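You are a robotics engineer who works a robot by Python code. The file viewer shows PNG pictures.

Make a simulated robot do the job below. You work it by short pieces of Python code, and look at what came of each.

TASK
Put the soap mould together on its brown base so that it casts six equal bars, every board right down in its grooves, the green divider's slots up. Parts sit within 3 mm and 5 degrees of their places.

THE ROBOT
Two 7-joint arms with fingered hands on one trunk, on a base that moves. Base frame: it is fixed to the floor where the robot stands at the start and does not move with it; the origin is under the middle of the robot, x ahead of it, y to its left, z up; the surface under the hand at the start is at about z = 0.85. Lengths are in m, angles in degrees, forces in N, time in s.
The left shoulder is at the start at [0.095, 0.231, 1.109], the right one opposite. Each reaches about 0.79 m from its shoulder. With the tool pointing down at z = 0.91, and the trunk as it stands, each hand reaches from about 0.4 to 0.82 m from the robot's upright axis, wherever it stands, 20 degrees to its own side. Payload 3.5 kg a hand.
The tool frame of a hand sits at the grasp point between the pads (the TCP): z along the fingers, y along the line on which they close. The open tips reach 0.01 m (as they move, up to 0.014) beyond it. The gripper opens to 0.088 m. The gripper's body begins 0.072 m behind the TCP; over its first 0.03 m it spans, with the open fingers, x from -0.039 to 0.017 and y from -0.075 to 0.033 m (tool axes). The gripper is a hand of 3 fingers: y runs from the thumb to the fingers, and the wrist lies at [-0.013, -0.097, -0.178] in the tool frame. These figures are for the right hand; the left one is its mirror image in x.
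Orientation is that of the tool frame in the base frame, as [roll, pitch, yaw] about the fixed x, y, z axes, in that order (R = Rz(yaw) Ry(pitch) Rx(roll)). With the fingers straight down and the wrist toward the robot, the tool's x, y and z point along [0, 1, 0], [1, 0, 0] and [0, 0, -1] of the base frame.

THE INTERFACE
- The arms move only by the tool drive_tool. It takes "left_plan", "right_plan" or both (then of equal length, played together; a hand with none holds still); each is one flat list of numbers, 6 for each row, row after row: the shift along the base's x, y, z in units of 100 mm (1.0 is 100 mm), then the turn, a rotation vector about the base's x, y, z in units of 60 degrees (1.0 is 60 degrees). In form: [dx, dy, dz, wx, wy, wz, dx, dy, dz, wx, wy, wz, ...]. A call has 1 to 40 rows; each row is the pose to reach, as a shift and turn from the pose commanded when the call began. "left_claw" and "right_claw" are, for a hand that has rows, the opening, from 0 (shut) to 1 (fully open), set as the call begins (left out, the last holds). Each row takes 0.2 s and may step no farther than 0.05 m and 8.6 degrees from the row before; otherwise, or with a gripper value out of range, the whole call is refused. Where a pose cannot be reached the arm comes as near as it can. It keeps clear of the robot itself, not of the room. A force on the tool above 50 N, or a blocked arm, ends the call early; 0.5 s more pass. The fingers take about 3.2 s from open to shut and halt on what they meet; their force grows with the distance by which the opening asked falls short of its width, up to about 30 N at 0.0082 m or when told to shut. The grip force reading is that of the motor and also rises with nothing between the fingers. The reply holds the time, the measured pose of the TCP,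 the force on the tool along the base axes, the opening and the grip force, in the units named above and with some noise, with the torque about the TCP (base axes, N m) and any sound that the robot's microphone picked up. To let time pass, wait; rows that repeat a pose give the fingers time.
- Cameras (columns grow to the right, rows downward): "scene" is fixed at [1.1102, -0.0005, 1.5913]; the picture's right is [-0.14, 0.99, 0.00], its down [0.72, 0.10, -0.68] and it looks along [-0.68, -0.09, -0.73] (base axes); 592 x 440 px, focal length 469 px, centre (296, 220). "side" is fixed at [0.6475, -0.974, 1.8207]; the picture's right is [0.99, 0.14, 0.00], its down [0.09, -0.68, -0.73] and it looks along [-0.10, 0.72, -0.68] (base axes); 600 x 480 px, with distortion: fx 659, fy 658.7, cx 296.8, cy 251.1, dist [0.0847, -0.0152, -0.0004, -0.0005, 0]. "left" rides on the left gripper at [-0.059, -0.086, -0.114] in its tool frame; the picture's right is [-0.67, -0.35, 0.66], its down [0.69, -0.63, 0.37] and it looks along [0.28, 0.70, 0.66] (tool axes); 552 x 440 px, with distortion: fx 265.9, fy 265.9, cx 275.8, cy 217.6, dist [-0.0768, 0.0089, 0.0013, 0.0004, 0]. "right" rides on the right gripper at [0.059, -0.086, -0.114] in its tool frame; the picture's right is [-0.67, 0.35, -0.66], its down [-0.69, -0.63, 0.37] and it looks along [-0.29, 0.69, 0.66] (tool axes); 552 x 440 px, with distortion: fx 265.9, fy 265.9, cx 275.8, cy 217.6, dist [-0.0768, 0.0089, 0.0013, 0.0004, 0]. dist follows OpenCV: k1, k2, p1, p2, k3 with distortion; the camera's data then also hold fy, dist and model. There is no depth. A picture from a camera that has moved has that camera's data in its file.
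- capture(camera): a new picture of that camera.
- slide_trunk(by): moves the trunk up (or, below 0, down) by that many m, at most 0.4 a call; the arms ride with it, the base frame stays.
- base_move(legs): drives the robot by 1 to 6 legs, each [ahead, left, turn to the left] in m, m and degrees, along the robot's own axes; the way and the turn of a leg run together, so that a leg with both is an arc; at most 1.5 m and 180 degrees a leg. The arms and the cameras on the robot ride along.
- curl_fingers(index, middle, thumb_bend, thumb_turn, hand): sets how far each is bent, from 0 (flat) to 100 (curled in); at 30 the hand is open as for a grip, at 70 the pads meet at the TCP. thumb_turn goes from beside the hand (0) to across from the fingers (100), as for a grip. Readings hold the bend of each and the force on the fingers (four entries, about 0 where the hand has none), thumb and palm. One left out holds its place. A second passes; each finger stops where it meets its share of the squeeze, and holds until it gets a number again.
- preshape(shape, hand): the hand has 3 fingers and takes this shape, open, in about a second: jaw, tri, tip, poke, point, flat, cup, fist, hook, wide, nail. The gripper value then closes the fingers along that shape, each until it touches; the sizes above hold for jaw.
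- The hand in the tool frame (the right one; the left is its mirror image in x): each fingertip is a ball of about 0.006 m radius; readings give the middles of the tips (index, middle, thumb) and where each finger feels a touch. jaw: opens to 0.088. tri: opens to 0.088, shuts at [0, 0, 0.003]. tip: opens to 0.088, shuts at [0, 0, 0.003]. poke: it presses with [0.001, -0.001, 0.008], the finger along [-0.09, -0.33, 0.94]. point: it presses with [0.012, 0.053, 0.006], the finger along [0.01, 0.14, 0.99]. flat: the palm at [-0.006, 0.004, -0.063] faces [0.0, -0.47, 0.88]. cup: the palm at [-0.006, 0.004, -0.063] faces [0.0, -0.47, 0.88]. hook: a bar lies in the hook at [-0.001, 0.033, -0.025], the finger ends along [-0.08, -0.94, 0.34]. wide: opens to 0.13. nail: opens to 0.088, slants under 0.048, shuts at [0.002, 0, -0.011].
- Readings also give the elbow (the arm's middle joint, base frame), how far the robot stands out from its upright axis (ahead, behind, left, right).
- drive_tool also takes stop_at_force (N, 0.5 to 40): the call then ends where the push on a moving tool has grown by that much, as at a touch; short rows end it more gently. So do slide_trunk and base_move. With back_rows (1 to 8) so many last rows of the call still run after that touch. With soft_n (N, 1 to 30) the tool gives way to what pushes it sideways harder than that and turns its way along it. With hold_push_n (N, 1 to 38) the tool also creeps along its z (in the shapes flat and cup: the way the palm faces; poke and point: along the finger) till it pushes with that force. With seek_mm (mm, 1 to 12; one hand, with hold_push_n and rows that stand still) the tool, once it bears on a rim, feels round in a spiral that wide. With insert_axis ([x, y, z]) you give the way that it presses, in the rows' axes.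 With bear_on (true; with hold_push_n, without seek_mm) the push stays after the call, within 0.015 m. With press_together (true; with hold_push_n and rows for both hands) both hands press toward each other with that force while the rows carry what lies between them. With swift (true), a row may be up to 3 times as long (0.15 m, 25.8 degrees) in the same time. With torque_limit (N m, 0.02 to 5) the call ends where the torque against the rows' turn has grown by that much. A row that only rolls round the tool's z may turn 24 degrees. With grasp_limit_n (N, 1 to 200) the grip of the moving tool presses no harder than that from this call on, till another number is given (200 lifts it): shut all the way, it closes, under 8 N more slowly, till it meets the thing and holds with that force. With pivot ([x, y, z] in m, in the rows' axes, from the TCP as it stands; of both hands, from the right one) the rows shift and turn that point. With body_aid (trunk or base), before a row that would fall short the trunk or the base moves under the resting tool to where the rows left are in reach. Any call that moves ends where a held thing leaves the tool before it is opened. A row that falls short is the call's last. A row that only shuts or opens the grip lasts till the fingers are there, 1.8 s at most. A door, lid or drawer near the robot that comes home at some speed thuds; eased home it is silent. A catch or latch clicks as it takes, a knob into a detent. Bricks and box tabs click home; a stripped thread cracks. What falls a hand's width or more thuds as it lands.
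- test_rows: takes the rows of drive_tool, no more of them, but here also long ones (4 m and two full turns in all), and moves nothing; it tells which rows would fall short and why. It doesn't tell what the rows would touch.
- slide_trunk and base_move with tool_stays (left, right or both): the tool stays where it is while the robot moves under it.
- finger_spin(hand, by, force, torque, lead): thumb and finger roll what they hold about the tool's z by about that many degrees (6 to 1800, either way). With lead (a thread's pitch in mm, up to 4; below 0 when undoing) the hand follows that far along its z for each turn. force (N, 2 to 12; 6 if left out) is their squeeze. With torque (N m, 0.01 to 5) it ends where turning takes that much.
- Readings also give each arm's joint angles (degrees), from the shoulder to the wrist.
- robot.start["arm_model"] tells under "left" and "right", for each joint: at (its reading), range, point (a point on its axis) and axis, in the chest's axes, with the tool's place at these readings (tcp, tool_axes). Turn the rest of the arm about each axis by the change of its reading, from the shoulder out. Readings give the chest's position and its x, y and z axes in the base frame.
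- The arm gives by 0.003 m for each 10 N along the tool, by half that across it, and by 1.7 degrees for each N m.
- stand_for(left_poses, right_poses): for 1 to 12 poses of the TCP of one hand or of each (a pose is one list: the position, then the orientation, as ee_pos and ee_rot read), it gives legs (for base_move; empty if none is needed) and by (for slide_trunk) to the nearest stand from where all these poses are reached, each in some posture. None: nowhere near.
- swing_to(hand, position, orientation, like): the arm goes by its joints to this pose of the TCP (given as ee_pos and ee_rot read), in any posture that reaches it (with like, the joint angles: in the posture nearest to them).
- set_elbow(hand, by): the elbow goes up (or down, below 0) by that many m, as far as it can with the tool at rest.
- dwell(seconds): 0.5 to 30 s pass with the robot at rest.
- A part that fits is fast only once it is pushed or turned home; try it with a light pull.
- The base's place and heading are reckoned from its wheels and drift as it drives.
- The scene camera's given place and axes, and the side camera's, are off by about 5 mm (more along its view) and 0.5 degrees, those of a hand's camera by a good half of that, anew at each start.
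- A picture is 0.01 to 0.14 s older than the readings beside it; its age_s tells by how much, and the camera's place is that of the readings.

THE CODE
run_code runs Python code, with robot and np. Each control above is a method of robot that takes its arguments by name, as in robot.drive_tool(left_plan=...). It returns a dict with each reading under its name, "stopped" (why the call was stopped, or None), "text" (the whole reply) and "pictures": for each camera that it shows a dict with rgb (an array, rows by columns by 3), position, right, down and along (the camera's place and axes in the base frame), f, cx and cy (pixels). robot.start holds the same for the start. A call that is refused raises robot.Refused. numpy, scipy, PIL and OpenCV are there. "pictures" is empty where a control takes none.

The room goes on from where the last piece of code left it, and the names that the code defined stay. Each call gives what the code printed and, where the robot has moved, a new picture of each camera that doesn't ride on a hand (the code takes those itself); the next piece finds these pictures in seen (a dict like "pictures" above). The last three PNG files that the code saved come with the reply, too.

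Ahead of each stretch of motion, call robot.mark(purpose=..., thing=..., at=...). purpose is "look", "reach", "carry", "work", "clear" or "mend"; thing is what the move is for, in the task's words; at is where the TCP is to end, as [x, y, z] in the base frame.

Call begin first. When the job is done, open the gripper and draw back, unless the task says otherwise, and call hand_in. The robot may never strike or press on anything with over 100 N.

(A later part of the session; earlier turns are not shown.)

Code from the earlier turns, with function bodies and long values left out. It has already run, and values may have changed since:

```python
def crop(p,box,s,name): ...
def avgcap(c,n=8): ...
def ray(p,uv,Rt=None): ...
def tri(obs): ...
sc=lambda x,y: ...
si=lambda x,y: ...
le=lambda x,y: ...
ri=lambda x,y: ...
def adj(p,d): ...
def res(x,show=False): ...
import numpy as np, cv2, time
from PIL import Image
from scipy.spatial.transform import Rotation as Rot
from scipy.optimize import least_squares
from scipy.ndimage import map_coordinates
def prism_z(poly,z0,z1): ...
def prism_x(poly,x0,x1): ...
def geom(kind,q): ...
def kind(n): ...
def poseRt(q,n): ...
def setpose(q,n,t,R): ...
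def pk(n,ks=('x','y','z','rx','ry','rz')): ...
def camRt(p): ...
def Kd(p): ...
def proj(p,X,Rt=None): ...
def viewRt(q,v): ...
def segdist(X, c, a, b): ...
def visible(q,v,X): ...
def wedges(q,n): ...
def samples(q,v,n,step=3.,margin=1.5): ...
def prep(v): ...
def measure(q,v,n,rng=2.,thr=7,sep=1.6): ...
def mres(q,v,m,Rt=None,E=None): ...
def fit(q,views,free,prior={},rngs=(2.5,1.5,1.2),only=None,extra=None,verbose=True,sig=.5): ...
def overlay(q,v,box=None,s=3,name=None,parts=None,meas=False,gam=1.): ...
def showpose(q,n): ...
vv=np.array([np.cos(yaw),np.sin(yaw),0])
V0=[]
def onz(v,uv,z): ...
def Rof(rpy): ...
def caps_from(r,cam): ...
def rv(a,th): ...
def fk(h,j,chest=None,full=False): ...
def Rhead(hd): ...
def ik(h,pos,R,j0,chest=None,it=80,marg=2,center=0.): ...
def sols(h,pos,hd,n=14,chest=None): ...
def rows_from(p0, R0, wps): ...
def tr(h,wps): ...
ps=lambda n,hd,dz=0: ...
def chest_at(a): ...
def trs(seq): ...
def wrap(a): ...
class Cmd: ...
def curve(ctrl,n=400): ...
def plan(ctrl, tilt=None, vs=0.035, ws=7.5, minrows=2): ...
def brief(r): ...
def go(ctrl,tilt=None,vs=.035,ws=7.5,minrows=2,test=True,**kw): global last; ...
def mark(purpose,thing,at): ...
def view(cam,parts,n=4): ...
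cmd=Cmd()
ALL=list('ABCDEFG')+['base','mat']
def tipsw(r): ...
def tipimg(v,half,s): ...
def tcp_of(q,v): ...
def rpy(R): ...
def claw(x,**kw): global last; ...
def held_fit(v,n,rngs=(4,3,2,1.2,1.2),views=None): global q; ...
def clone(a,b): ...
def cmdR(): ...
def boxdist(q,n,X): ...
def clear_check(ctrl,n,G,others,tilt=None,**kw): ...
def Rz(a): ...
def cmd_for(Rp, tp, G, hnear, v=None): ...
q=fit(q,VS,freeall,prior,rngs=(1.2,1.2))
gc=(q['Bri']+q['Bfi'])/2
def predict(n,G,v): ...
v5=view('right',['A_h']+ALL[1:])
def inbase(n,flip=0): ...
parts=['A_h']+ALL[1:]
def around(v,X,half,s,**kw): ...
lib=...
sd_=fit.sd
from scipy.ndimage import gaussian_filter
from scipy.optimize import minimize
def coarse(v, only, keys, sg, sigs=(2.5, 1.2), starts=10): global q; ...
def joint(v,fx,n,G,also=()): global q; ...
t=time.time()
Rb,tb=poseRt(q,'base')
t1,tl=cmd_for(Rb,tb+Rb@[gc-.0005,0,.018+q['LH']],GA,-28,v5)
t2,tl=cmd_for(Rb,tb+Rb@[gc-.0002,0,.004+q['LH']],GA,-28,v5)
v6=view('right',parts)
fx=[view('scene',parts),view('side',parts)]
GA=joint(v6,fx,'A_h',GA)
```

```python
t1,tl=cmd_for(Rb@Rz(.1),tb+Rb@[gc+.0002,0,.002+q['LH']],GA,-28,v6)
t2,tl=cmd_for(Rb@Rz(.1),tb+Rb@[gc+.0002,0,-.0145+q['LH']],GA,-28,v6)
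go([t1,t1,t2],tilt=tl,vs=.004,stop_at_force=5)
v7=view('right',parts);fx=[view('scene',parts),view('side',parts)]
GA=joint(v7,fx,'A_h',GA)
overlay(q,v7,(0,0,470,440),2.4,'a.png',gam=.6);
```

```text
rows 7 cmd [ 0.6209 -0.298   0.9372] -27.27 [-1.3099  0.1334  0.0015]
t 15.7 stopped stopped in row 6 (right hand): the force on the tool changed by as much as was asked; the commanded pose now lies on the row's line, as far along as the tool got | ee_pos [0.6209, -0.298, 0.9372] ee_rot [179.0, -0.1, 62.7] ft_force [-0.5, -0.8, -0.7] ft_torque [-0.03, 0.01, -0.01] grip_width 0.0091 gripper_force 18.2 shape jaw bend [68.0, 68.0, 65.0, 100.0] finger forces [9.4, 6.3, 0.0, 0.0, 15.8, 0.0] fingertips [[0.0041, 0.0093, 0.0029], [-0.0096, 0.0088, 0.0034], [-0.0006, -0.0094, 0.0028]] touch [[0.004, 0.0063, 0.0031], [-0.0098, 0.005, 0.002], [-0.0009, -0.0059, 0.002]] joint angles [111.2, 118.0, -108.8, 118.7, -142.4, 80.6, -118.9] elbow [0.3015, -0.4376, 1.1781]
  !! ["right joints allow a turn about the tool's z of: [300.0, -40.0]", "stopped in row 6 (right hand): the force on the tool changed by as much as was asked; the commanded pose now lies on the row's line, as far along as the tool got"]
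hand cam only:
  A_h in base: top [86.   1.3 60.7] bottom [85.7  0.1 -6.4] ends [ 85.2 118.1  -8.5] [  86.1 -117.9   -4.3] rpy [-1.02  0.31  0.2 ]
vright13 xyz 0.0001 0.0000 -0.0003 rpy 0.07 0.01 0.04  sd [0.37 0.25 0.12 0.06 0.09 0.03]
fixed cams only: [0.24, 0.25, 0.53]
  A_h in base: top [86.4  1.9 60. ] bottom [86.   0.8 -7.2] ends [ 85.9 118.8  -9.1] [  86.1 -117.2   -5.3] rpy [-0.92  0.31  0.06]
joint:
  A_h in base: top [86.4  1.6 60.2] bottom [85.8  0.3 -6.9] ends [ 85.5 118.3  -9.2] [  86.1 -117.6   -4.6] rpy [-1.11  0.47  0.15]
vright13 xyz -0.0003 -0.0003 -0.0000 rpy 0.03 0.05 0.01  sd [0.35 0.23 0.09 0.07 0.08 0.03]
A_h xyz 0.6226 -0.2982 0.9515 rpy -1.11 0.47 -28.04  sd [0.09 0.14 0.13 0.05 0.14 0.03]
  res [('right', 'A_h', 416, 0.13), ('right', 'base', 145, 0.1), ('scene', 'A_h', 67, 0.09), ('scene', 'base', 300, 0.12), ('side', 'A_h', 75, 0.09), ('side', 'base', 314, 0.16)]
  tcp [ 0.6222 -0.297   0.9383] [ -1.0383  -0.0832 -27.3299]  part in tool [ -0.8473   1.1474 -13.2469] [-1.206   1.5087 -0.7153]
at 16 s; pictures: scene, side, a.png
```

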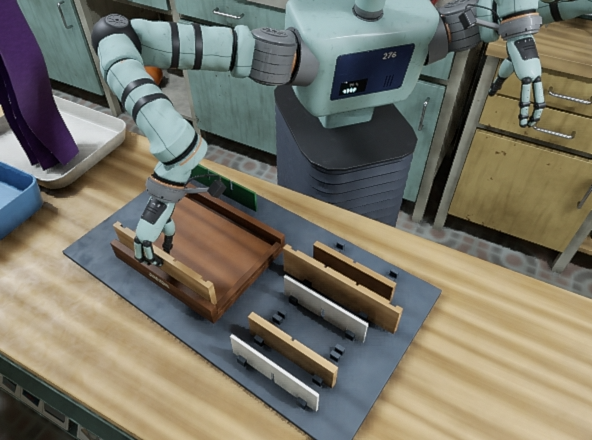

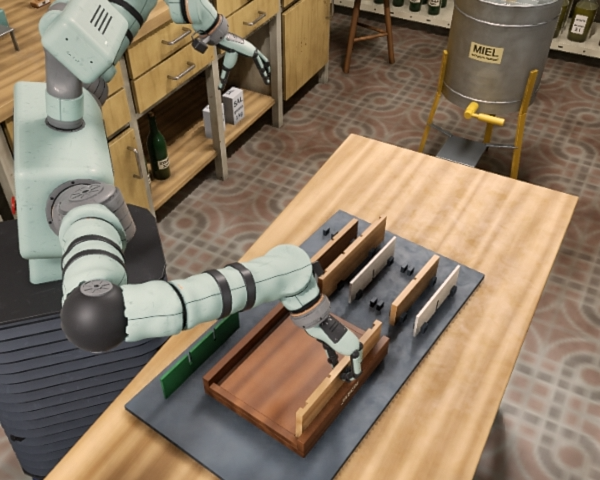

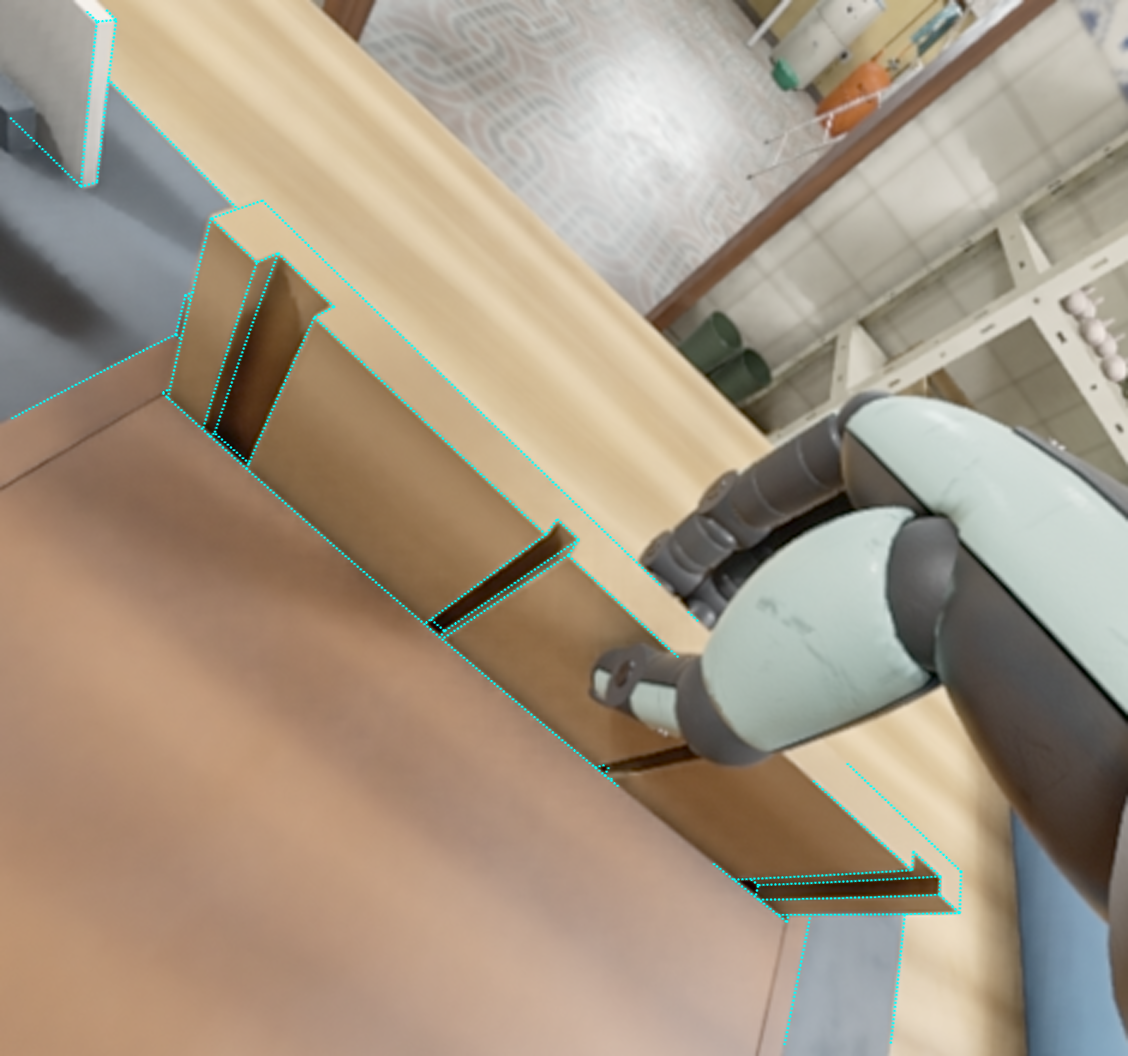

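```python
t2,tl=cmd_for(Rb,tb+Rb@[gc,0,-.0145+q['LH']],GA,-28,v7)
go([t2],tilt=tl,vs=.003,stop_at_force=9)
v8=view('right',parts);fx=[view('scene',parts),view('side',parts)]
GA=joint(v8,fx,'A_h',GA)
```

```text
rows 5 cmd [ 0.6198 -0.2989  0.9296] -27.42 [-1.7963  1.2367  0.0194]
t 16.9 stopped None | ee_pos [0.6193, -0.2998, 0.9323] ee_rot [178.4, -1.1, 62.4] ft_force [0.2, -0.7, 3.7] ft_torque [-0.03, -0.01, -0.09] grip_width 0.0087 gripper_force 18.1 shape jaw bend [69.0, 68.0, 65.0, 100.0] finger forces [10.2, 6.5, 0.0, 0.1, 15.6, 0.1] fingertips [[0.0057, 0.009, 0.0032], [-0.0093, 0.009, 0.0019], [-0.0005, -0.0097, 0.0025]] touch [[0.0058, 0.0059, 0.0027], [-0.0093, 0.0057, 0.0021], [0.0001, -0.0078, 0.002]] joint angles [110.5, 118.5, -109.5, 119.3, -143.0, 78.5, -116.4] elbow [0.3012, -0.4411, 1.1765]
  !! ["right joints allow a turn about the tool's z of: [300.0, -40.0]"]
hand cam only:
  A_h in base: top [83.7  0.2 56.1] bottom [ 85.5   0.2 -11.1] ends [ 85.2 118.2 -11.2] [  85.8 -117.8  -11. ] rpy [-0.05 -1.56  0.15]
vright16 xyz 0.0003 -0.0017 -0.0011 rpy 0.07 -0.03 0.05  sd [0.39 0.25 0.12 0.07 0.09 0.03]
fixed cams only: [0.23, 0.24, 0.5]
  A_h in base: top [83.9  0.7 55.6] bottom [ 85.7   0.7 -11.5] ends [ 85.5 118.7 -11.4] [  85.8 -117.3  -11.6] rpy [ 0.05 -1.49  0.06]
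joint:
  A_h in base: top [83.9  0.5 55.7] bottom [ 85.6   0.4 -11.4] ends [ 85.4 118.4 -11.6] [  85.9 -117.6  -11.2] rpy [-0.11 -1.45  0.13]
vright16 xyz -0.0002 -0.0018 -0.0009 rpy 0.06 0.03 0.03  sd [0.35 0.23 0.09 0.07 0.08 0.03]
A_h xyz 0.6199 -0.2980 0.9470 rpy -0.11 -1.45 -28.06  sd [0.09 0.14 0.12 0.05 0.16 0.03]
  res [('right', 'A_h', 391, 0.15), ('right', 'base', 133, 0.09), ('scene', 'A_h', 64, 0.05), ('scene', 'base', 297, 0.12), ('side', 'A_h', 72, 0.07), ('side', 'base', 305, 0.14)]
  tcp [ 0.6202 -0.2974  0.9334] [ -1.5693  -1.1051 -27.4707]  part in tool [ -0.3876   0.3879 -13.633 ] [-1.2287  0.1041 -0.5619]
at 17 s; pictures: scene, side
```

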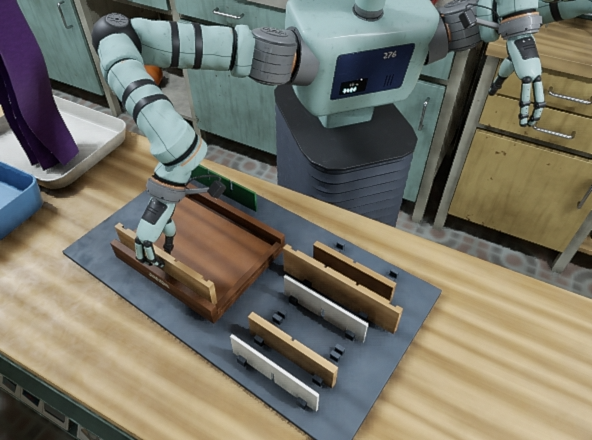

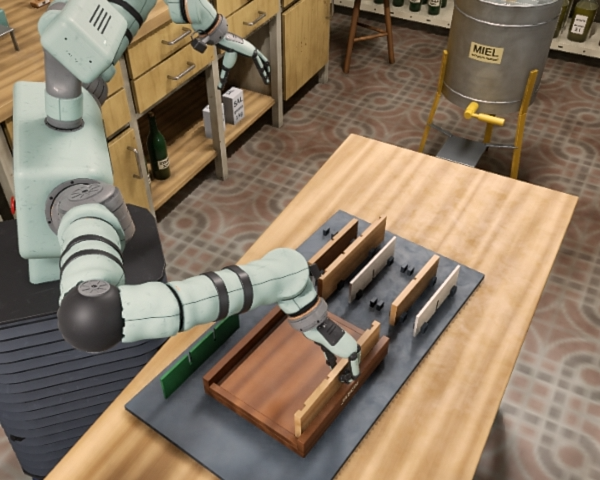

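```python
mark('clear','first long side board',cmd.p+[0,0,.05])
claw(.33)
C=poseRt(q,'C')[1]
OFF=np.array([.0008,.0005,-.0026])   # command minus seen pose at the rack
g=C+[0,0,-.015]+OFF-vv*.0007
mark('reach','second long side board',g)
go([(*cmd.p[:2],.975,cmd.h),(*cmd.p[:2],1.0,cmd.h),(*g[:2],1.0,-28.3),(*g[:2],.952,-28.3)],tilt=[0,0,0])
parts=['A_h']+ALL[1:]
v9=view('right',parts);fx=[view('scene',parts),view('side',parts)]
def locate(v,only=None):
    global q
    kv=pk('v'+v['id']);pv={k:(0,.002 if i<3 else .004) for i,k in enumerate(kv)};only=only or v['parts']
    coarse(v,only,kv,[.002]*3+[.003]*3,starts=5)
    q=fit(q,[v],kv,pv,rngs=(2,1.2),only=only,verbose=False);showpose(q,'v'+v['id'])
    R,t=tcp_of(q,v);print('  tcp',t,rpy(R),'cmd-seen',(v['cmd'][0]-t)*1000);return R,t
def refit(ns,views):
    global q
    ks=sum([pk(n) for n in ns],[])
    q=fit(q,views,ks,{k:(q[k],.003 if i%6<3 else .03) for i,k in enumerate(ks)},rngs=(2.5,2,1.5,1.2,1.2),only=ns,verbose=False)
    for n in ns: inbase(n)
refit(['A_h'],fx)
R,t=locate(v9);print('C in tool',R.T@(C-t)*1000)
overlay(q,v9,None,2,'a.png');
```

```text
t 19.2 stopped None | ee_pos [0.6194, -0.2994, 0.9337] ee_rot [178.6, -1.0, 62.5] ft_force [0.4, 0.2, 1.0] mean force [0.39, 0.17, 0.61] ft_torque [0.01, -0.01, 0.02] grip_width 0.0289 gripper_force 0.0 shape jaw bend [57.0, 58.0, 58.0, 100.0] finger forces [0.1, 0.0, 0.0, 0.0, 0.0, 0.0] fingertips [[0.0043, 0.02, 0.0028], [-0.0101, 0.0201, 0.0033], [0.0003, -0.0213, 0.002]] joint angles [110.5, 118.6, -109.4, 119.3, -142.8, 78.5, -116.8] elbow [0.3012, -0.4411, 1.1765]
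  !! ["right joints allow a turn about the tool's z of: [300.0, -40.0]"]
rows 13 cmd [0.6188 0.0183 0.952 ] -28.3 [0. 0. 0.]
t 23.0 stopped None | ee_pos [0.6201, 0.0188, 0.952] ee_rot [179.9, 0.0, 61.6] ft_force [0.1, 0.5, 0.1] ft_torque [0.0, -0.02, -0.01] grip_width 0.029 gripper_force 0.1 shape jaw bend [57.0, 58.0, 58.0, 100.0] finger forces [0.0, 0.0, 0.0, 0.0, 0.0, 0.0] fingertips [[0.0043, 0.02, 0.0028], [-0.0101, 0.0201, 0.0033], [0.0003, -0.0213, 0.002]] joint angles [112.3, 64.5, -95.8, 104.5, -144.5, 111.8, -99.5] elbow [0.4671, -0.2225, 1.1952]
  !! ["right joints allow a turn about the tool's z of: [290.0, -80.0]"]
  A_h in base: top [85.4  0.5 55.1] bottom [ 85.5   0.6 -12. ] ends [ 85.5 118.5 -11.9] [  85.6 -117.4  -12.2] rpy [ 0.07 -0.13  0.04]
vright19 xyz 0.0011 0.0007 0.0002 rpy -0.01 -0.10 0.06  sd [0.09 0.07 0.04 0.02 0.02 0.01]
  tcp [0.6199 0.0188 0.952 ] [ -0.037   -0.0642 -28.4163] cmd-seen [-1.115  -0.4081 -0.0468]
C in tool [-1.7308 -0.5657 20.9511]
at 23 s; pictures: scene, side, a.png
```

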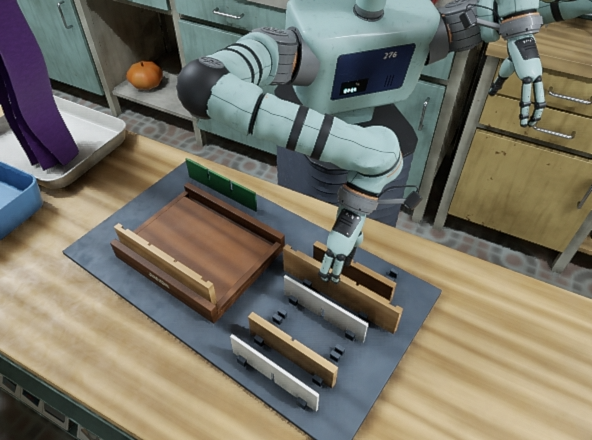

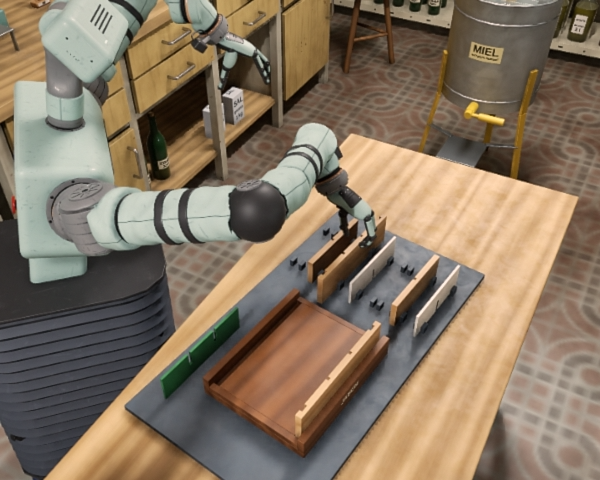

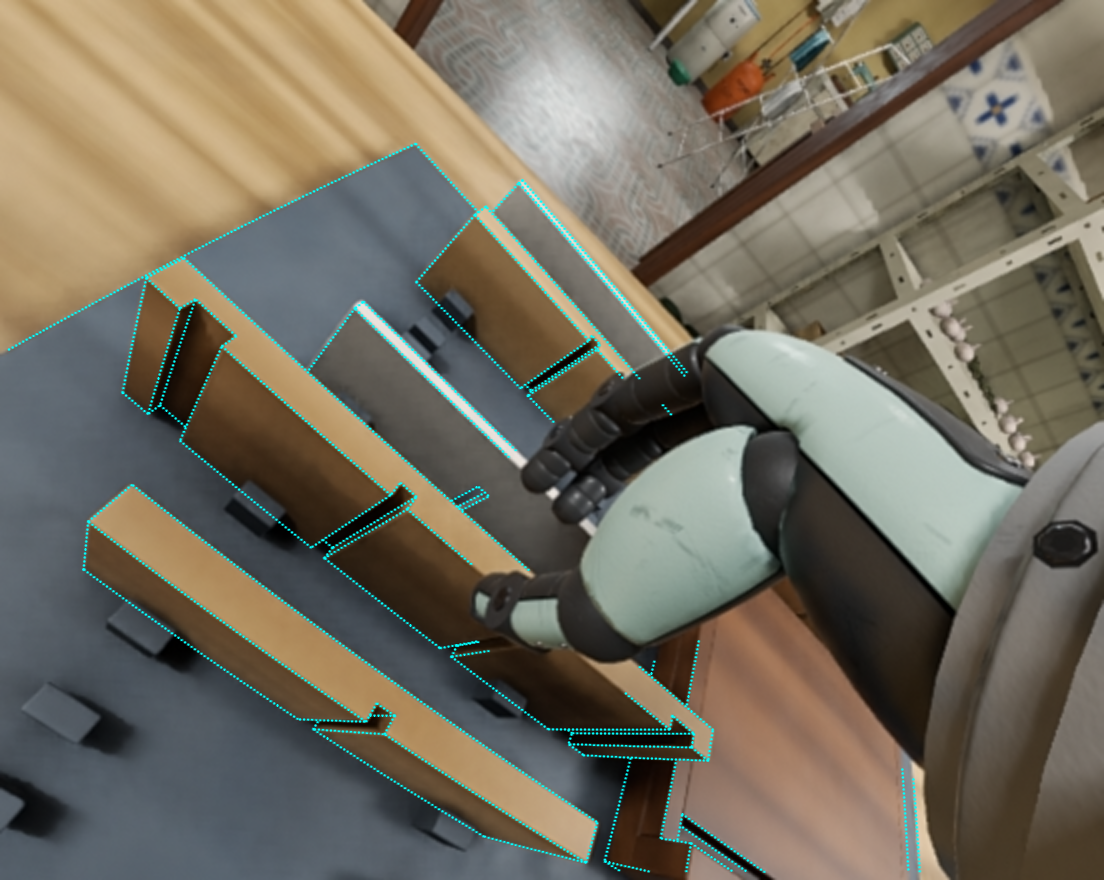

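```python
def grasp_cmd(n,v,hd,off):
    # off: where the middle of the part's top is to lie in the tool frame
    Rn,tn=poseRt(q,n);R=Rhead(hd);return cmd_for(R,tn,(np.eye(3),np.array(off)),hd,v)
g,tl=grasp_cmd('C',v9,np.degrees(q['C.rz']),[-.0003,.0008,-.0145])
go([(*g[:2],.942,g[3]),g],tilt=tl,vs=.012)
claw(0.,grasp_limit_n=20)
clone('C','C_h');parts=['A_h','B','C_h','D','E','F','G','base','mat']
v10=view('right',parts)
locate(v10,[p for p in parts if p!='C_h'])
GC=held_fit(v10,'C_h')
Rb,tb=poseRt(q,'base')
tgt,tl=cmd_for(Rb@Rz(180),tb+Rb@[-gc+.001,0,q['Brh']+.010+q['LH']],GC,-208,v10)
print(tgt,np.degrees(tl))
mid=(cmd.p[:2]+np.array(tgt[:2]))/2
ctrl=[(*cmd.p[:2],cmd.p[2]+.06,cmd.h),(*cmd.p[:2],1.03,cmd.h),(*mid,1.03,-118),(*tgt[:2],1.03,tgt[3]),tgt]
clear_check(ctrl,'C',GC,['A_h','B','D','E','G','base'],tilt=tl)
print(robot.test_rows(right_plan=plan(ctrl,tl)[0])['text'],len(plan(ctrl,tl)[0])/6)
print(robot.test_rows(right_plan=plan(ctrl+[(*tgt[:2],.93,tgt[3])],tl)[0])['text'])
```

```text
rows 5 cmd [0.617  0.0178 0.9165] -28.27 [ 0.0372 -0.0642  0.    ]
t 24.2 stopped None | ee_pos [0.6168, 0.0169, 0.9178] ee_rot [179.9, 0.0, 61.6] ft_force [0.3, -0.7, -0.1] ft_torque [0.01, 0.02, -0.04] grip_width 0.029 gripper_force 0.0 shape jaw bend [57.0, 58.0, 58.0, 100.0] finger forces [0.0, 0.1, 0.1, 0.0, 0.0, 0.0] fingertips [[0.0043, 0.02, 0.0028], [-0.0101, 0.0201, 0.0033], [0.0003, -0.0213, 0.002]] joint angles [108.4, 63.5, -96.5, 105.6, -146.5, 109.3, -95.2] elbow [0.4744, -0.2207, 1.1789]
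  !! ["right joints allow a turn about the tool's z of: [290.0, -80.0]"]
t 26.1 stopped None | ee_pos [0.6169, 0.0167, 0.9178] ee_rot [179.8, 0.0, 61.4] ft_force [0.0, 0.1, -1.1] mean force [0.47, -0.05, 0.29] ft_torque [-0.05, -0.02, -0.02] grip_width 0.0074 gripper_force 20.0 shape jaw bend [67.0, 67.0, 66.0, 100.0] finger forces [12.3, 5.9, 0.0, 0.0, 17.9, 0.0] fingertips [[0.0061, 0.0094, 0.003], [-0.0088, 0.0103, 0.0033], [0.0004, -0.0095, 0.0017]] touch [[0.0072, 0.0058, 0.0027], [-0.0096, 0.0067, 0.0034], [-0.0005, -0.0054, 0.0024]] joint angles [108.4, 63.6, -96.5, 105.6, -146.6, 109.3, -95.2] elbow [0.4744, -0.2207, 1.1789]
  !! ["right joints allow a turn about the tool's z of: [290.0, -80.0]"]
vright22 xyz 0.0011 0.0003 -0.0004 rpy -0.01 -0.06 -0.10  sd [0.1  0.07 0.04 0.02 0.03 0.02]
  tcp [0.6173 0.0169 0.9183] [ -0.0555  -0.0987 -28.4192] cmd-seen [-0.3273  0.8256 -1.8018]
vright22 xyz 0.0011 0.0003 -0.0004 rpy -0.01 -0.06 -0.10  sd [0.1  0.07 0.04 0.02 0.03 0.02]
C_h xyz 0.6191 0.0175 0.9311 rpy 0.06 0.69 -27.93  sd [0.06 0.04 0.07 0.04 0.08 0.03]
  edge pts 498 of 605 med 0.133
  tcp [0.6173 0.0169 0.9184] [ -0.0541  -0.0992 -28.4185]  part in tool [  1.4132   1.3128 -12.7085] [-0.0426  0.7431  0.4883]
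(np.float64(0.47242241590620143), np.float64(-0.21728523173196634), np.float64(0.9694733666921991), np.float64(-208.53627439419893)) [-0.6513 -0.1161 -0.0007]
clearance mm {'A_h': 47, 'B': 34, 'D': 40, 'E': 63, 'G': 59, 'base': 8}
every row is in reach
right fingertips at the last pose, as now bent (base frame): [[0.461, -0.219, 0.967], [0.467, -0.205, 0.967], [0.48, -0.222, 0.968]] 29.0
every row is in reach
right fingertips at the last pose, as now bent (base frame): [[0.461, -0.219, 0.928], [0.467, -0.205, 0.928], [0.48, -0.222, 0.928]]
at 26 s; pictures: scene, side
```

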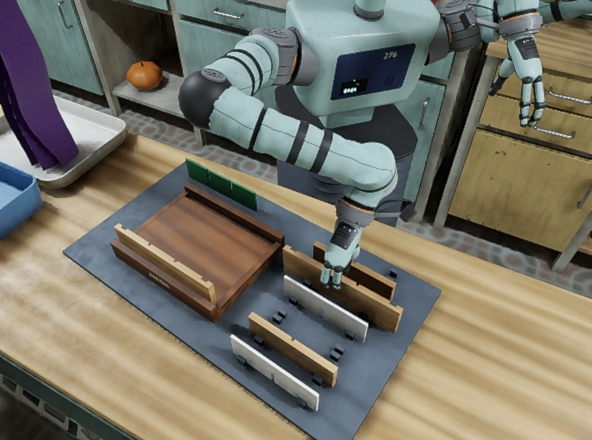

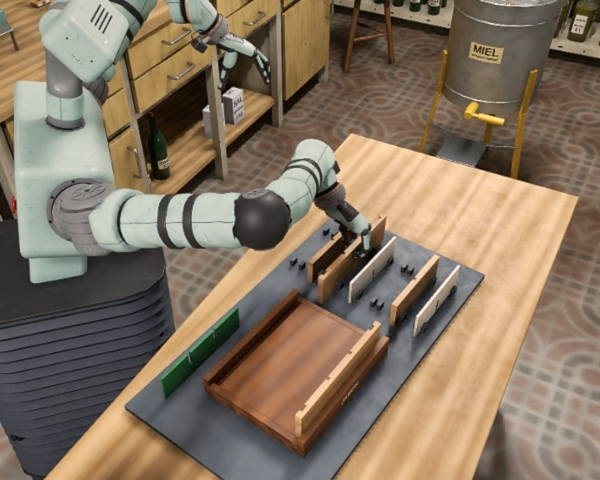

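```python
mark('carry','second long side board',tb+Rb@[-gc,0,.042])
go(ctrl,tilt=tl)
v11=view('right',parts);fx=[view('scene',parts),view('side',parts)]
GC=joint(v11,fx,'C_h',GC)
overlay(q,v11,(0,0,470,440),2.4,'a.png',gam=.6);
```

```text
rows 29 cmd [ 0.4724 -0.2173  0.9695] -208.54 [-0.6513 -0.1161 -0.0007]
t 33.0 stopped None | ee_pos [0.4704, -0.2175, 0.9697] ee_rot [179.1, 0.1, -118.5] ft_force [-0.1, 0.0, -1.3] ft_torque [0.01, 0.01, 0.01] grip_width 0.0072 gripper_force 19.7 shape jaw bend [69.0, 66.0, 66.0, 100.0] finger forces [11.1, 8.0, 0.0, 0.1, 19.1, 0.0] fingertips [[0.0093, 0.0075, 0.0025], [-0.0107, 0.0103, 0.0026], [-0.0015, -0.0107, 0.0012]] touch [[0.008, 0.0038, 0.0017], [-0.0115, 0.0077, 0.0027], [-0.0003, -0.0061, 0.0022]] joint angles [110.6, 111.6, -103.0, 109.2, -79.3, 116.1, 30.2] elbow [0.3304, -0.4195, 1.1853]
  !! ["right joints allow a turn about the tool's z of: [110.0, -140.0]"]
hand cam only:
  C_h in base: top [-85.8  -0.6  95.2] bottom [-83.2  -0.9  28.1] ends [ -78.1 -118.7   28.9] [-88.4 117.   27.4] rpy [   0.36    2.18 -177.48]
vright23 xyz -0.0004 0.0022 -0.0022 rpy 0.03 -0.14 0.03  sd [0.31 0.27 0.13 0.06 0.08 0.03]
fixed cams only: [0.43, 0.45, 0.76]
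  C_h in base: top [-83.6   0.8  97.9] bottom [-80.9   0.5  30.8] ends [ -75.4 -117.4   31.7] [-86.4 118.3  30. ] rpy [   0.43    2.26 -177.32]
joint:
  C_h in base: top [-85.8  -0.6  95. ] bottom [-83.2  -0.7  27.9] ends [ -77.8 -118.6   28.4] [-88.6 117.1  27.4] rpy [   0.23    2.23 -177.37]
vright23 xyz -0.0003 0.0022 -0.0021 rpy 0.03 -0.17 0.02  sd [0.28 0.24 0.12 0.06 0.07 0.02]
C_h xyz 0.4698 -0.2188 0.9863 rpy 0.23 2.23 154.44  sd [0.17 0.16 0.19 0.1  0.18 0.06]
  res [('right', 'C_h', 154, 0.4), ('right', 'base', 136, 0.22), ('scene', 'C_h', 65, 0.5), ('scene', 'base', 277, 0.13), ('side', 'C_h', 32, 0.59), ('side', 'base', 295, 0.23)]
  tcp [ 0.4745 -0.2172  0.9704] [ -0.6885   0.0637 151.5818]  part in tool [  3.5851   3.5563 -15.8656] [0.3255 2.9192 2.861 ]
at 33 s; pictures: scene, side, a.png
```

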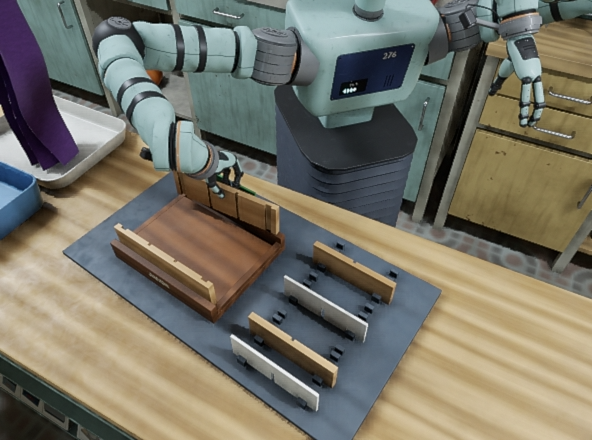

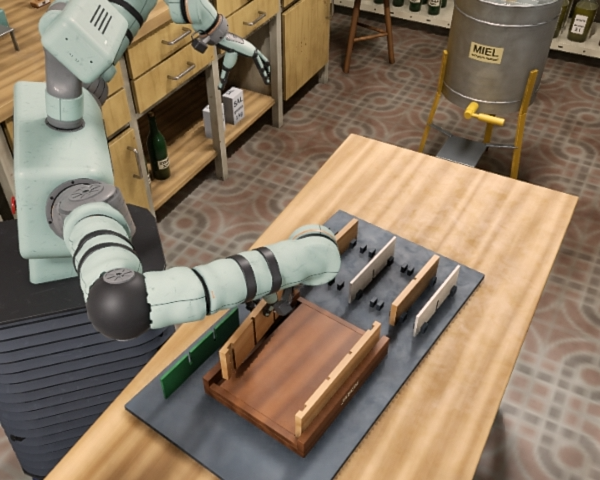

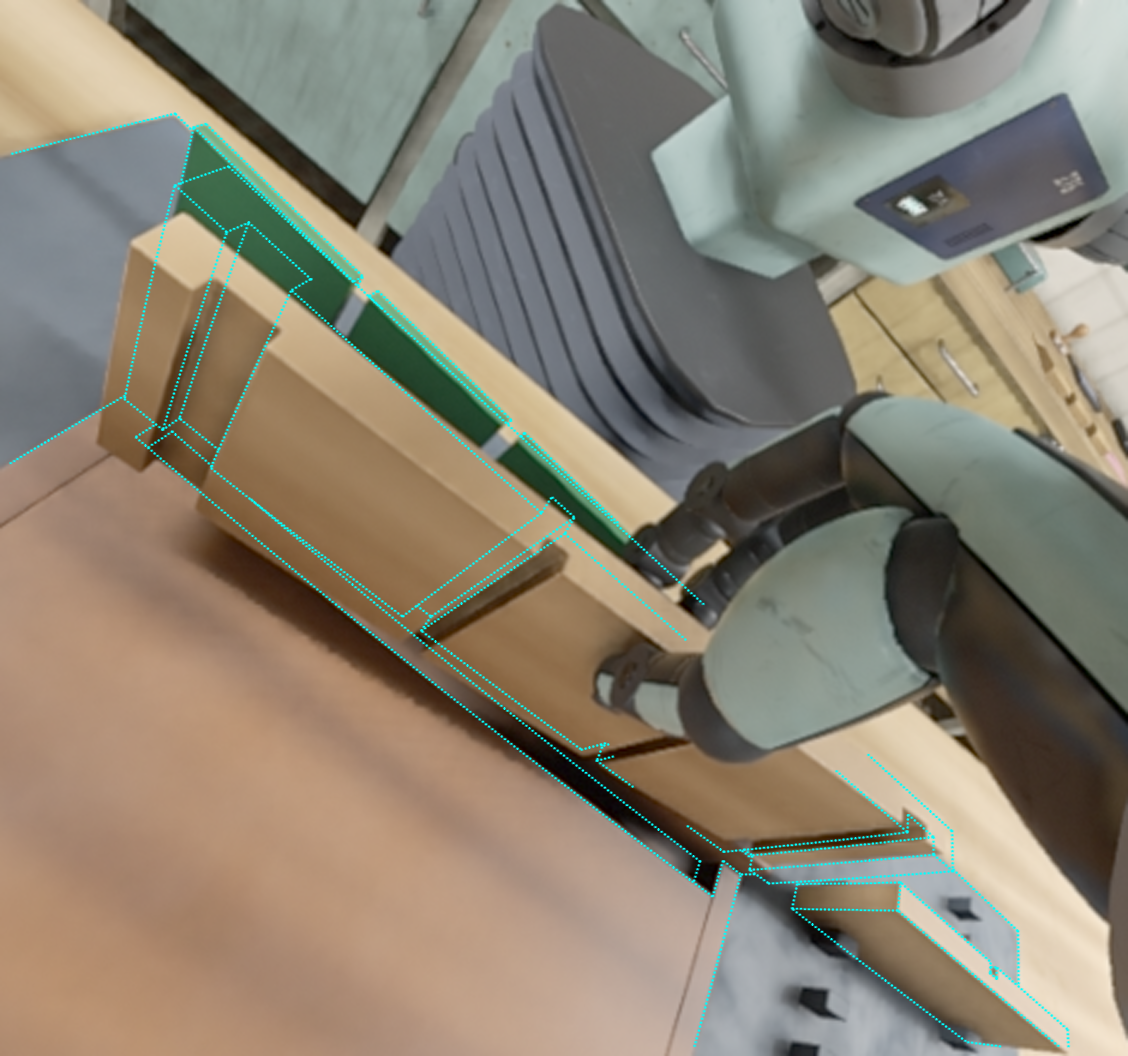

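```python
def pnp(v,n,pairs):
    global q
    X=np.array([p[0] for p in pairs]);U=np.array([p[1] for p in pairs]);Rt=viewRt(q,v)
    def f(x): return (proj(v,X@Rot.from_euler('xyz',x[3:]).as_matrix().T+x[:3],Rt)-U).ravel()
    s=least_squares(f,[q[k] for k in pk(n)]);q.update(zip(pk(n),s.x));print('pnp res',np.abs(s.fun).max().round(2))
    R,t=tcp_of(q,v);Rn,tn=poseRt(q,n);return (R.T@Rn,R.T@(tn-t))
T2,L2,H=q['T']/2,q['LL']/2,q['LH']
GC=pnp(v11,'C_h',[((-T2,L2,0),np.array([131,243])/2.4),((T2,L2,0),np.array([184,213])/2.4),((-T2,L2,-H),np.array([98,444])/2.4),((-T2,.094,-H),np.array([196,506])/2.4),((-T2,.0295,0),np.array([556,576])/2.4),((-T2,-.094,0),np.array([905,826])/2.4)])
GC=joint(v11,fx,'C_h',GC)
overlay(q,v11,(0,0,470,440),2.4,'a.png',gam=.6);
Image.fromarray(np.hstack([around(w,poseRt(q,'C_h')[1]-[0,0,.04],80,5,gam=.7) for w in fx])).save('b.png')
```

```text
pnp res 1.28
hand cam only:
  C_h in base: top [-83.1   3.4  91.6] bottom [-81.6   2.7  24.5] ends [ -66.5 -114.3   26.1] [-96.6 119.7  22.8] rpy [   0.78    1.18 -172.66]
vright23 xyz -0.0004 0.0023 -0.0022 rpy 0.04 -0.15 0.04  sd [0.29 0.26 0.12 0.06 0.07 0.02]
fixed cams only: [0.26, 0.22, 0.36]
  C_h in base: top [-83.2   3.1  91.4] bottom [-81.7   2.3  24.3] ends [ -66.5 -114.7   26.1] [-96.9 119.2  22.4] rpy [   0.9     1.17 -172.58]
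joint:
  C_h in base: top [-83.1   3.3  91.5] bottom [-81.6   2.6  24.4] ends [ -66.6 -114.4   26. ] [-96.6 119.6  22.8] rpy [   0.75    1.15 -172.68]
vright23 xyz -0.0005 0.0022 -0.0022 rpy 0.03 -0.13 0.04  sd [0.22 0.18 0.1  0.04 0.05 0.02]
C_h xyz 0.4741 -0.2167 0.9829 rpy 0.75 1.15 159.12  sd [0.1  0.1  0.11 0.05 0.08 0.03]
  res [('right', 'C_h', 498, 0.14), ('right', 'base', 120, 0.23), ('scene', 'C_h', 92, 0.06), ('scene', 'base', 266, 0.13), ('side', 'C_h', 88, 0.1), ('side', 'base', 285, 0.22)]
  tcp [ 0.4745 -0.2173  0.9704] [ -0.7224   0.0791 151.5599]  part in tool [ -0.3691   0.8034 -12.4486] [0.9284 1.8561 7.5679]
at 33 s; pictures: a.png, b.png
```

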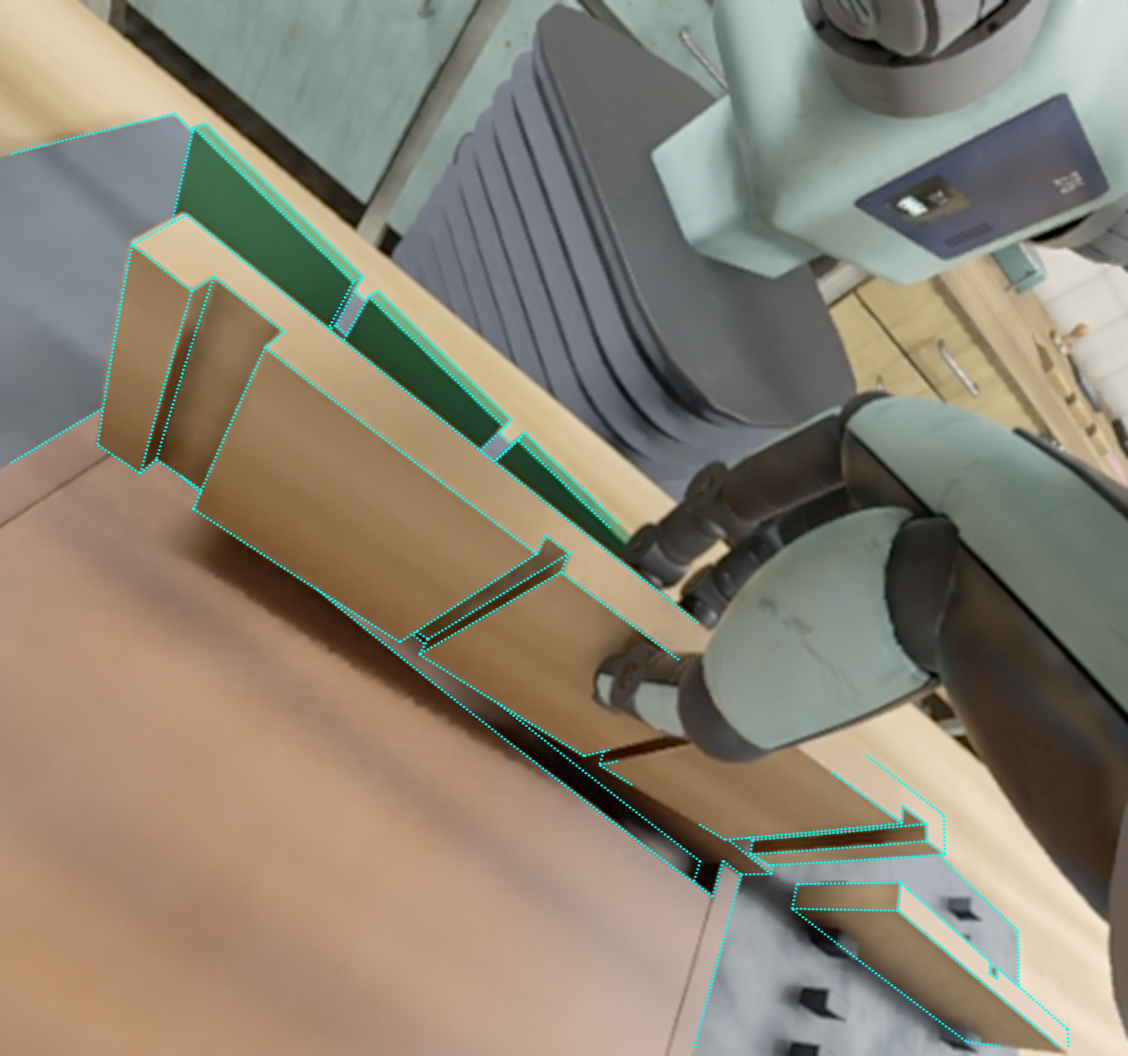

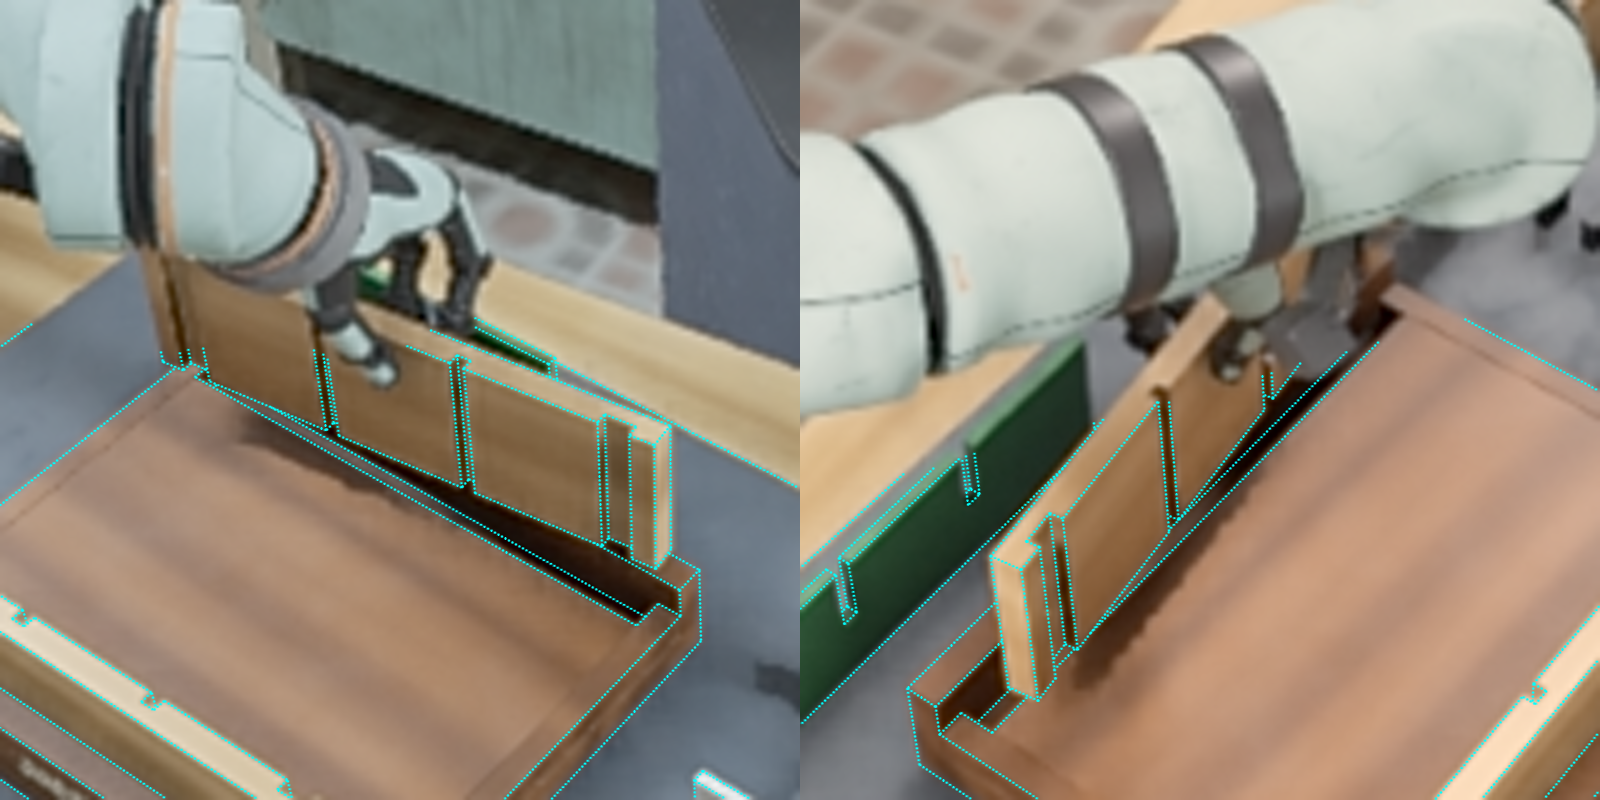

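```python
showpose(q,'base')
qb=fit(q,fx,pk('base',('x','y','rz')),{},rngs=(1.5,1.2),only=['base'],verbose=False);showpose(qb,'base')
qb=fit(q,V0[:2],pk('base',('x','y','rz')),{},rngs=(1.5,1.2),only=['base'],verbose=False);showpose(qb,'base')
t1,tl=cmd_for(Rb@Rz(180),tb+Rb@[-gc+.002,0,.0195+q['LH']],GC,-212,v11)
go([t1],tilt=tl,vs=.008,ws=4)
v12=view('right',parts);fx=[view('scene',parts),view('side',parts)]
GC=joint(v12,fx,'C_h',GC)
```

```text
base xyz 0.5457 -0.2588 0.8913 rpy 0.00 0.00 -28.19  sd [0. 0. 0. 0. 0. 0.]
base xyz 0.5458 -0.2588 0.8913 rpy 0.00 0.00 -28.21  sd [0.08 0.1  0.   0.   0.   0.05]
base xyz 0.5457 -0.2588 0.8913 rpy 0.00 0.00 -28.19  sd [0.06 0.08 0.   0.   0.   0.04]
rows 4 cmd [ 0.4701 -0.2197  0.9646] -215.85 [-1.892  -0.7108 -0.0117]
t 34.3 stopped None | ee_pos [0.4686, -0.2188, 0.9662] ee_rot [178.1, 1.0, -125.6] ft_force [-0.1, 0.6, -1.8] ft_torque [-0.03, 0.0, 0.02] grip_width 0.0067 gripper_force 20.4 shape jaw bend [69.0, 67.0, 66.0, 100.0] finger forces [12.8, 6.7, 0.0, 0.0, 19.5, 0.0] fingertips [[0.011, 0.0062, 0.0021], [-0.0107, 0.0103, 0.0026], [0.0012, -0.0112, 0.002]] touch [[0.0102, 0.0045, 0.0014], [-0.0108, 0.006, 0.0025], [0.0008, -0.007, 0.0023]] joint angles [109.6, 114.6, -103.5, 109.9, -75.0, 110.9, 35.8] elbow [0.3156, -0.4294, 1.186]
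  !! ["right joints allow a turn about the tool's z of: [100.0, -150.0]"]
hand cam only:
  C_h in base: top [-82.7  -3.   86.8] bottom [-85.2  -4.7  19.7] ends [ -82.2 -122.6   22.5] [-88.2 113.2  16.9] rpy [   1.37   -2.19 -178.6 ]
vright26 xyz 0.0013 0.0030 -0.0023 rpy -0.02 -0.05 -0.05  sd [0.23 0.22 0.1  0.05 0.06 0.03]
fixed cams only: [0.24, 0.23, 0.36]
  C_h in base: top [-82.7  -3.1  86.7] bottom [-85.3  -5.   19.6] ends [ -81.6 -122.8   22.7] [-88.9 112.9  16.6] rpy [   1.49   -2.26 -178.3 ]
joint:
  C_h in base: top [-82.6  -2.9  86.8] bottom [-85.2  -4.6  19.7] ends [ -82.1 -122.5   22.6] [-88.2 113.3  16.9] rpy [   1.39   -2.2  -178.57]
vright26 xyz 0.0013 0.0031 -0.0023 rpy -0.01 -0.06 -0.06  sd [0.19 0.17 0.09 0.04 0.05 0.02]
C_h xyz 0.4715 -0.2224 0.9782 rpy 1.39 -2.20 153.24  sd [0.1  0.09 0.11 0.04 0.08 0.03]
  res [('right', 'C_h', 479, 0.18), ('right', 'base', 152, 0.11), ('scene', 'C_h', 107, 0.1), ('scene', 'base', 270, 0.12), ('side', 'C_h', 97, 0.13), ('side', 'base', 276, 0.23)]
  tcp [ 0.4717 -0.2203  0.9659] [ -1.8742   0.9358 144.392 ]  part in tool [  1.5753  -0.6891 -12.3274] [ 2.6019 -0.4935  8.8007]
at 34 s; pictures: scene, side
```

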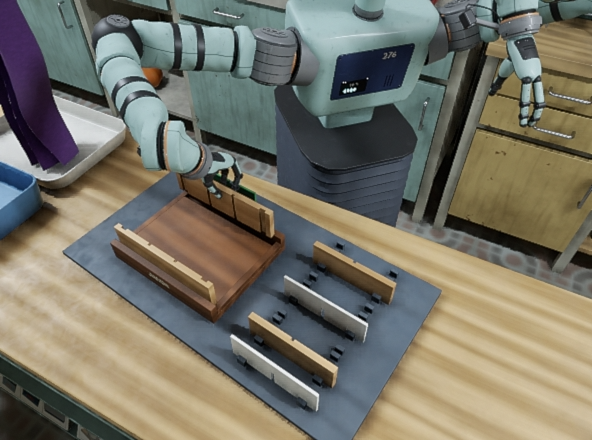

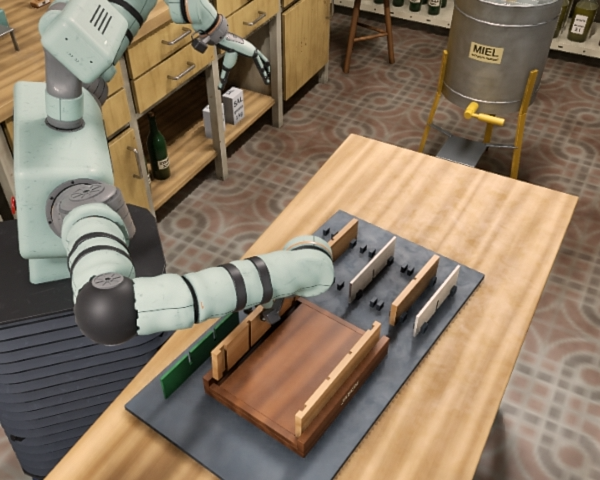

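```python
t1,tl=cmd_for(Rb@Rz(180),tb+Rb@[-gc+.0045,0,.0195+q['LH']],GC,-215,v12)
t2,tl=cmd_for(Rb@Rz(180),tb+Rb@[-gc+.0035,0,.008+q['LH']],GC,-215,v12)
go([t1,t2],tilt=tl,vs=.006,ws=4,grasp_limit_n=12)
v13=view('right',parts);fx=[view('scene',parts),view('side',parts)]
GC=joint(v13,fx,'C_h',GC)
```

```text
rows 4 cmd [ 0.4724 -0.2173  0.9529] -217.25 [ 0.0637 -2.4304  0.0014]
t 35.6 stopped None | ee_pos [0.472, -0.2149, 0.9568] ee_rot [180.0, 2.3, -127.1] ft_force [2.7, 2.3, 7.7] ft_torque [-0.01, 0.0, 0.01] grip_width 0.0084 gripper_force 11.9 shape jaw bend [68.0, 68.0, 66.0, 100.0] finger forces [9.0, 3.5, 0.0, 0.0, 12.9, 0.1] fingertips [[0.004, 0.0092, 0.0032], [-0.0089, 0.0088, 0.0018], [0.0012, -0.0112, 0.002]] touch [[0.0054, 0.0065, 0.0025], [-0.0093, 0.0051, 0.0032], [0.0016, -0.007, 0.0023]] joint angles [108.9, 115.2, -103.8, 111.3, -74.0, 105.7, 38.5] elbow [0.3145, -0.4334, 1.185]
  !! ["right joints allow a turn about the tool's z of: [100.0, -150.0]"]
hand cam only:
  C_h in base: top [-84.2   3.1  80.2] bottom [-80.8   3.7  13.2] ends [ -78.7 -114.3   12.3] [-83.  121.7  14.1] rpy [  -0.44    2.85 -178.96]
vright29 xyz 0.0004 0.0037 -0.0029 rpy 0.05 0.03 -0.02  sd [0.23 0.24 0.11 0.05 0.06 0.03]
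fixed cams only: [0.7, 0.68, 1.22]
  C_h in base: top [-83.5   0.6  80.5] bottom [-80.2   1.1  13.4] ends [ -78.6 -116.9   12.6] [-81.8 119.1  14.2] rpy [  -0.4     2.76 -179.24]
joint:
  C_h in base: top [-84.1   3.1  80.3] bottom [-81.2   3.7  13.3] ends [ -79.  -114.3   12.4] [-83.4 121.6  14.1] rpy [  -0.41    2.51 -178.95]
vright29 xyz 0.0003 0.0037 -0.0029 rpy 0.05 0.03 -0.02  sd [0.22 0.24 0.11 0.05 0.06 0.03]
C_h xyz 0.4731 -0.2163 0.9717 rpy -0.41 2.51 152.86  sd [0.21 0.15 0.24 0.13 0.17 0.09]
  res [('right', 'C_h', 77, 0.25), ('right', 'base', 78, 0.19), ('scene', 'C_h', 28, 0.44), ('scene', 'base', 246, 0.14), ('side', 'C_h', 12, 0.46), ('side', 'base', 257, 0.24)]
  tcp [ 0.4753 -0.2168  0.9571] [  0.0522   2.2323 142.9424]  part in tool [  0.3683   2.0091 -14.5841] [ 1.7843  2.0719 10.0086]
at 36 s; pictures: scene, side
```

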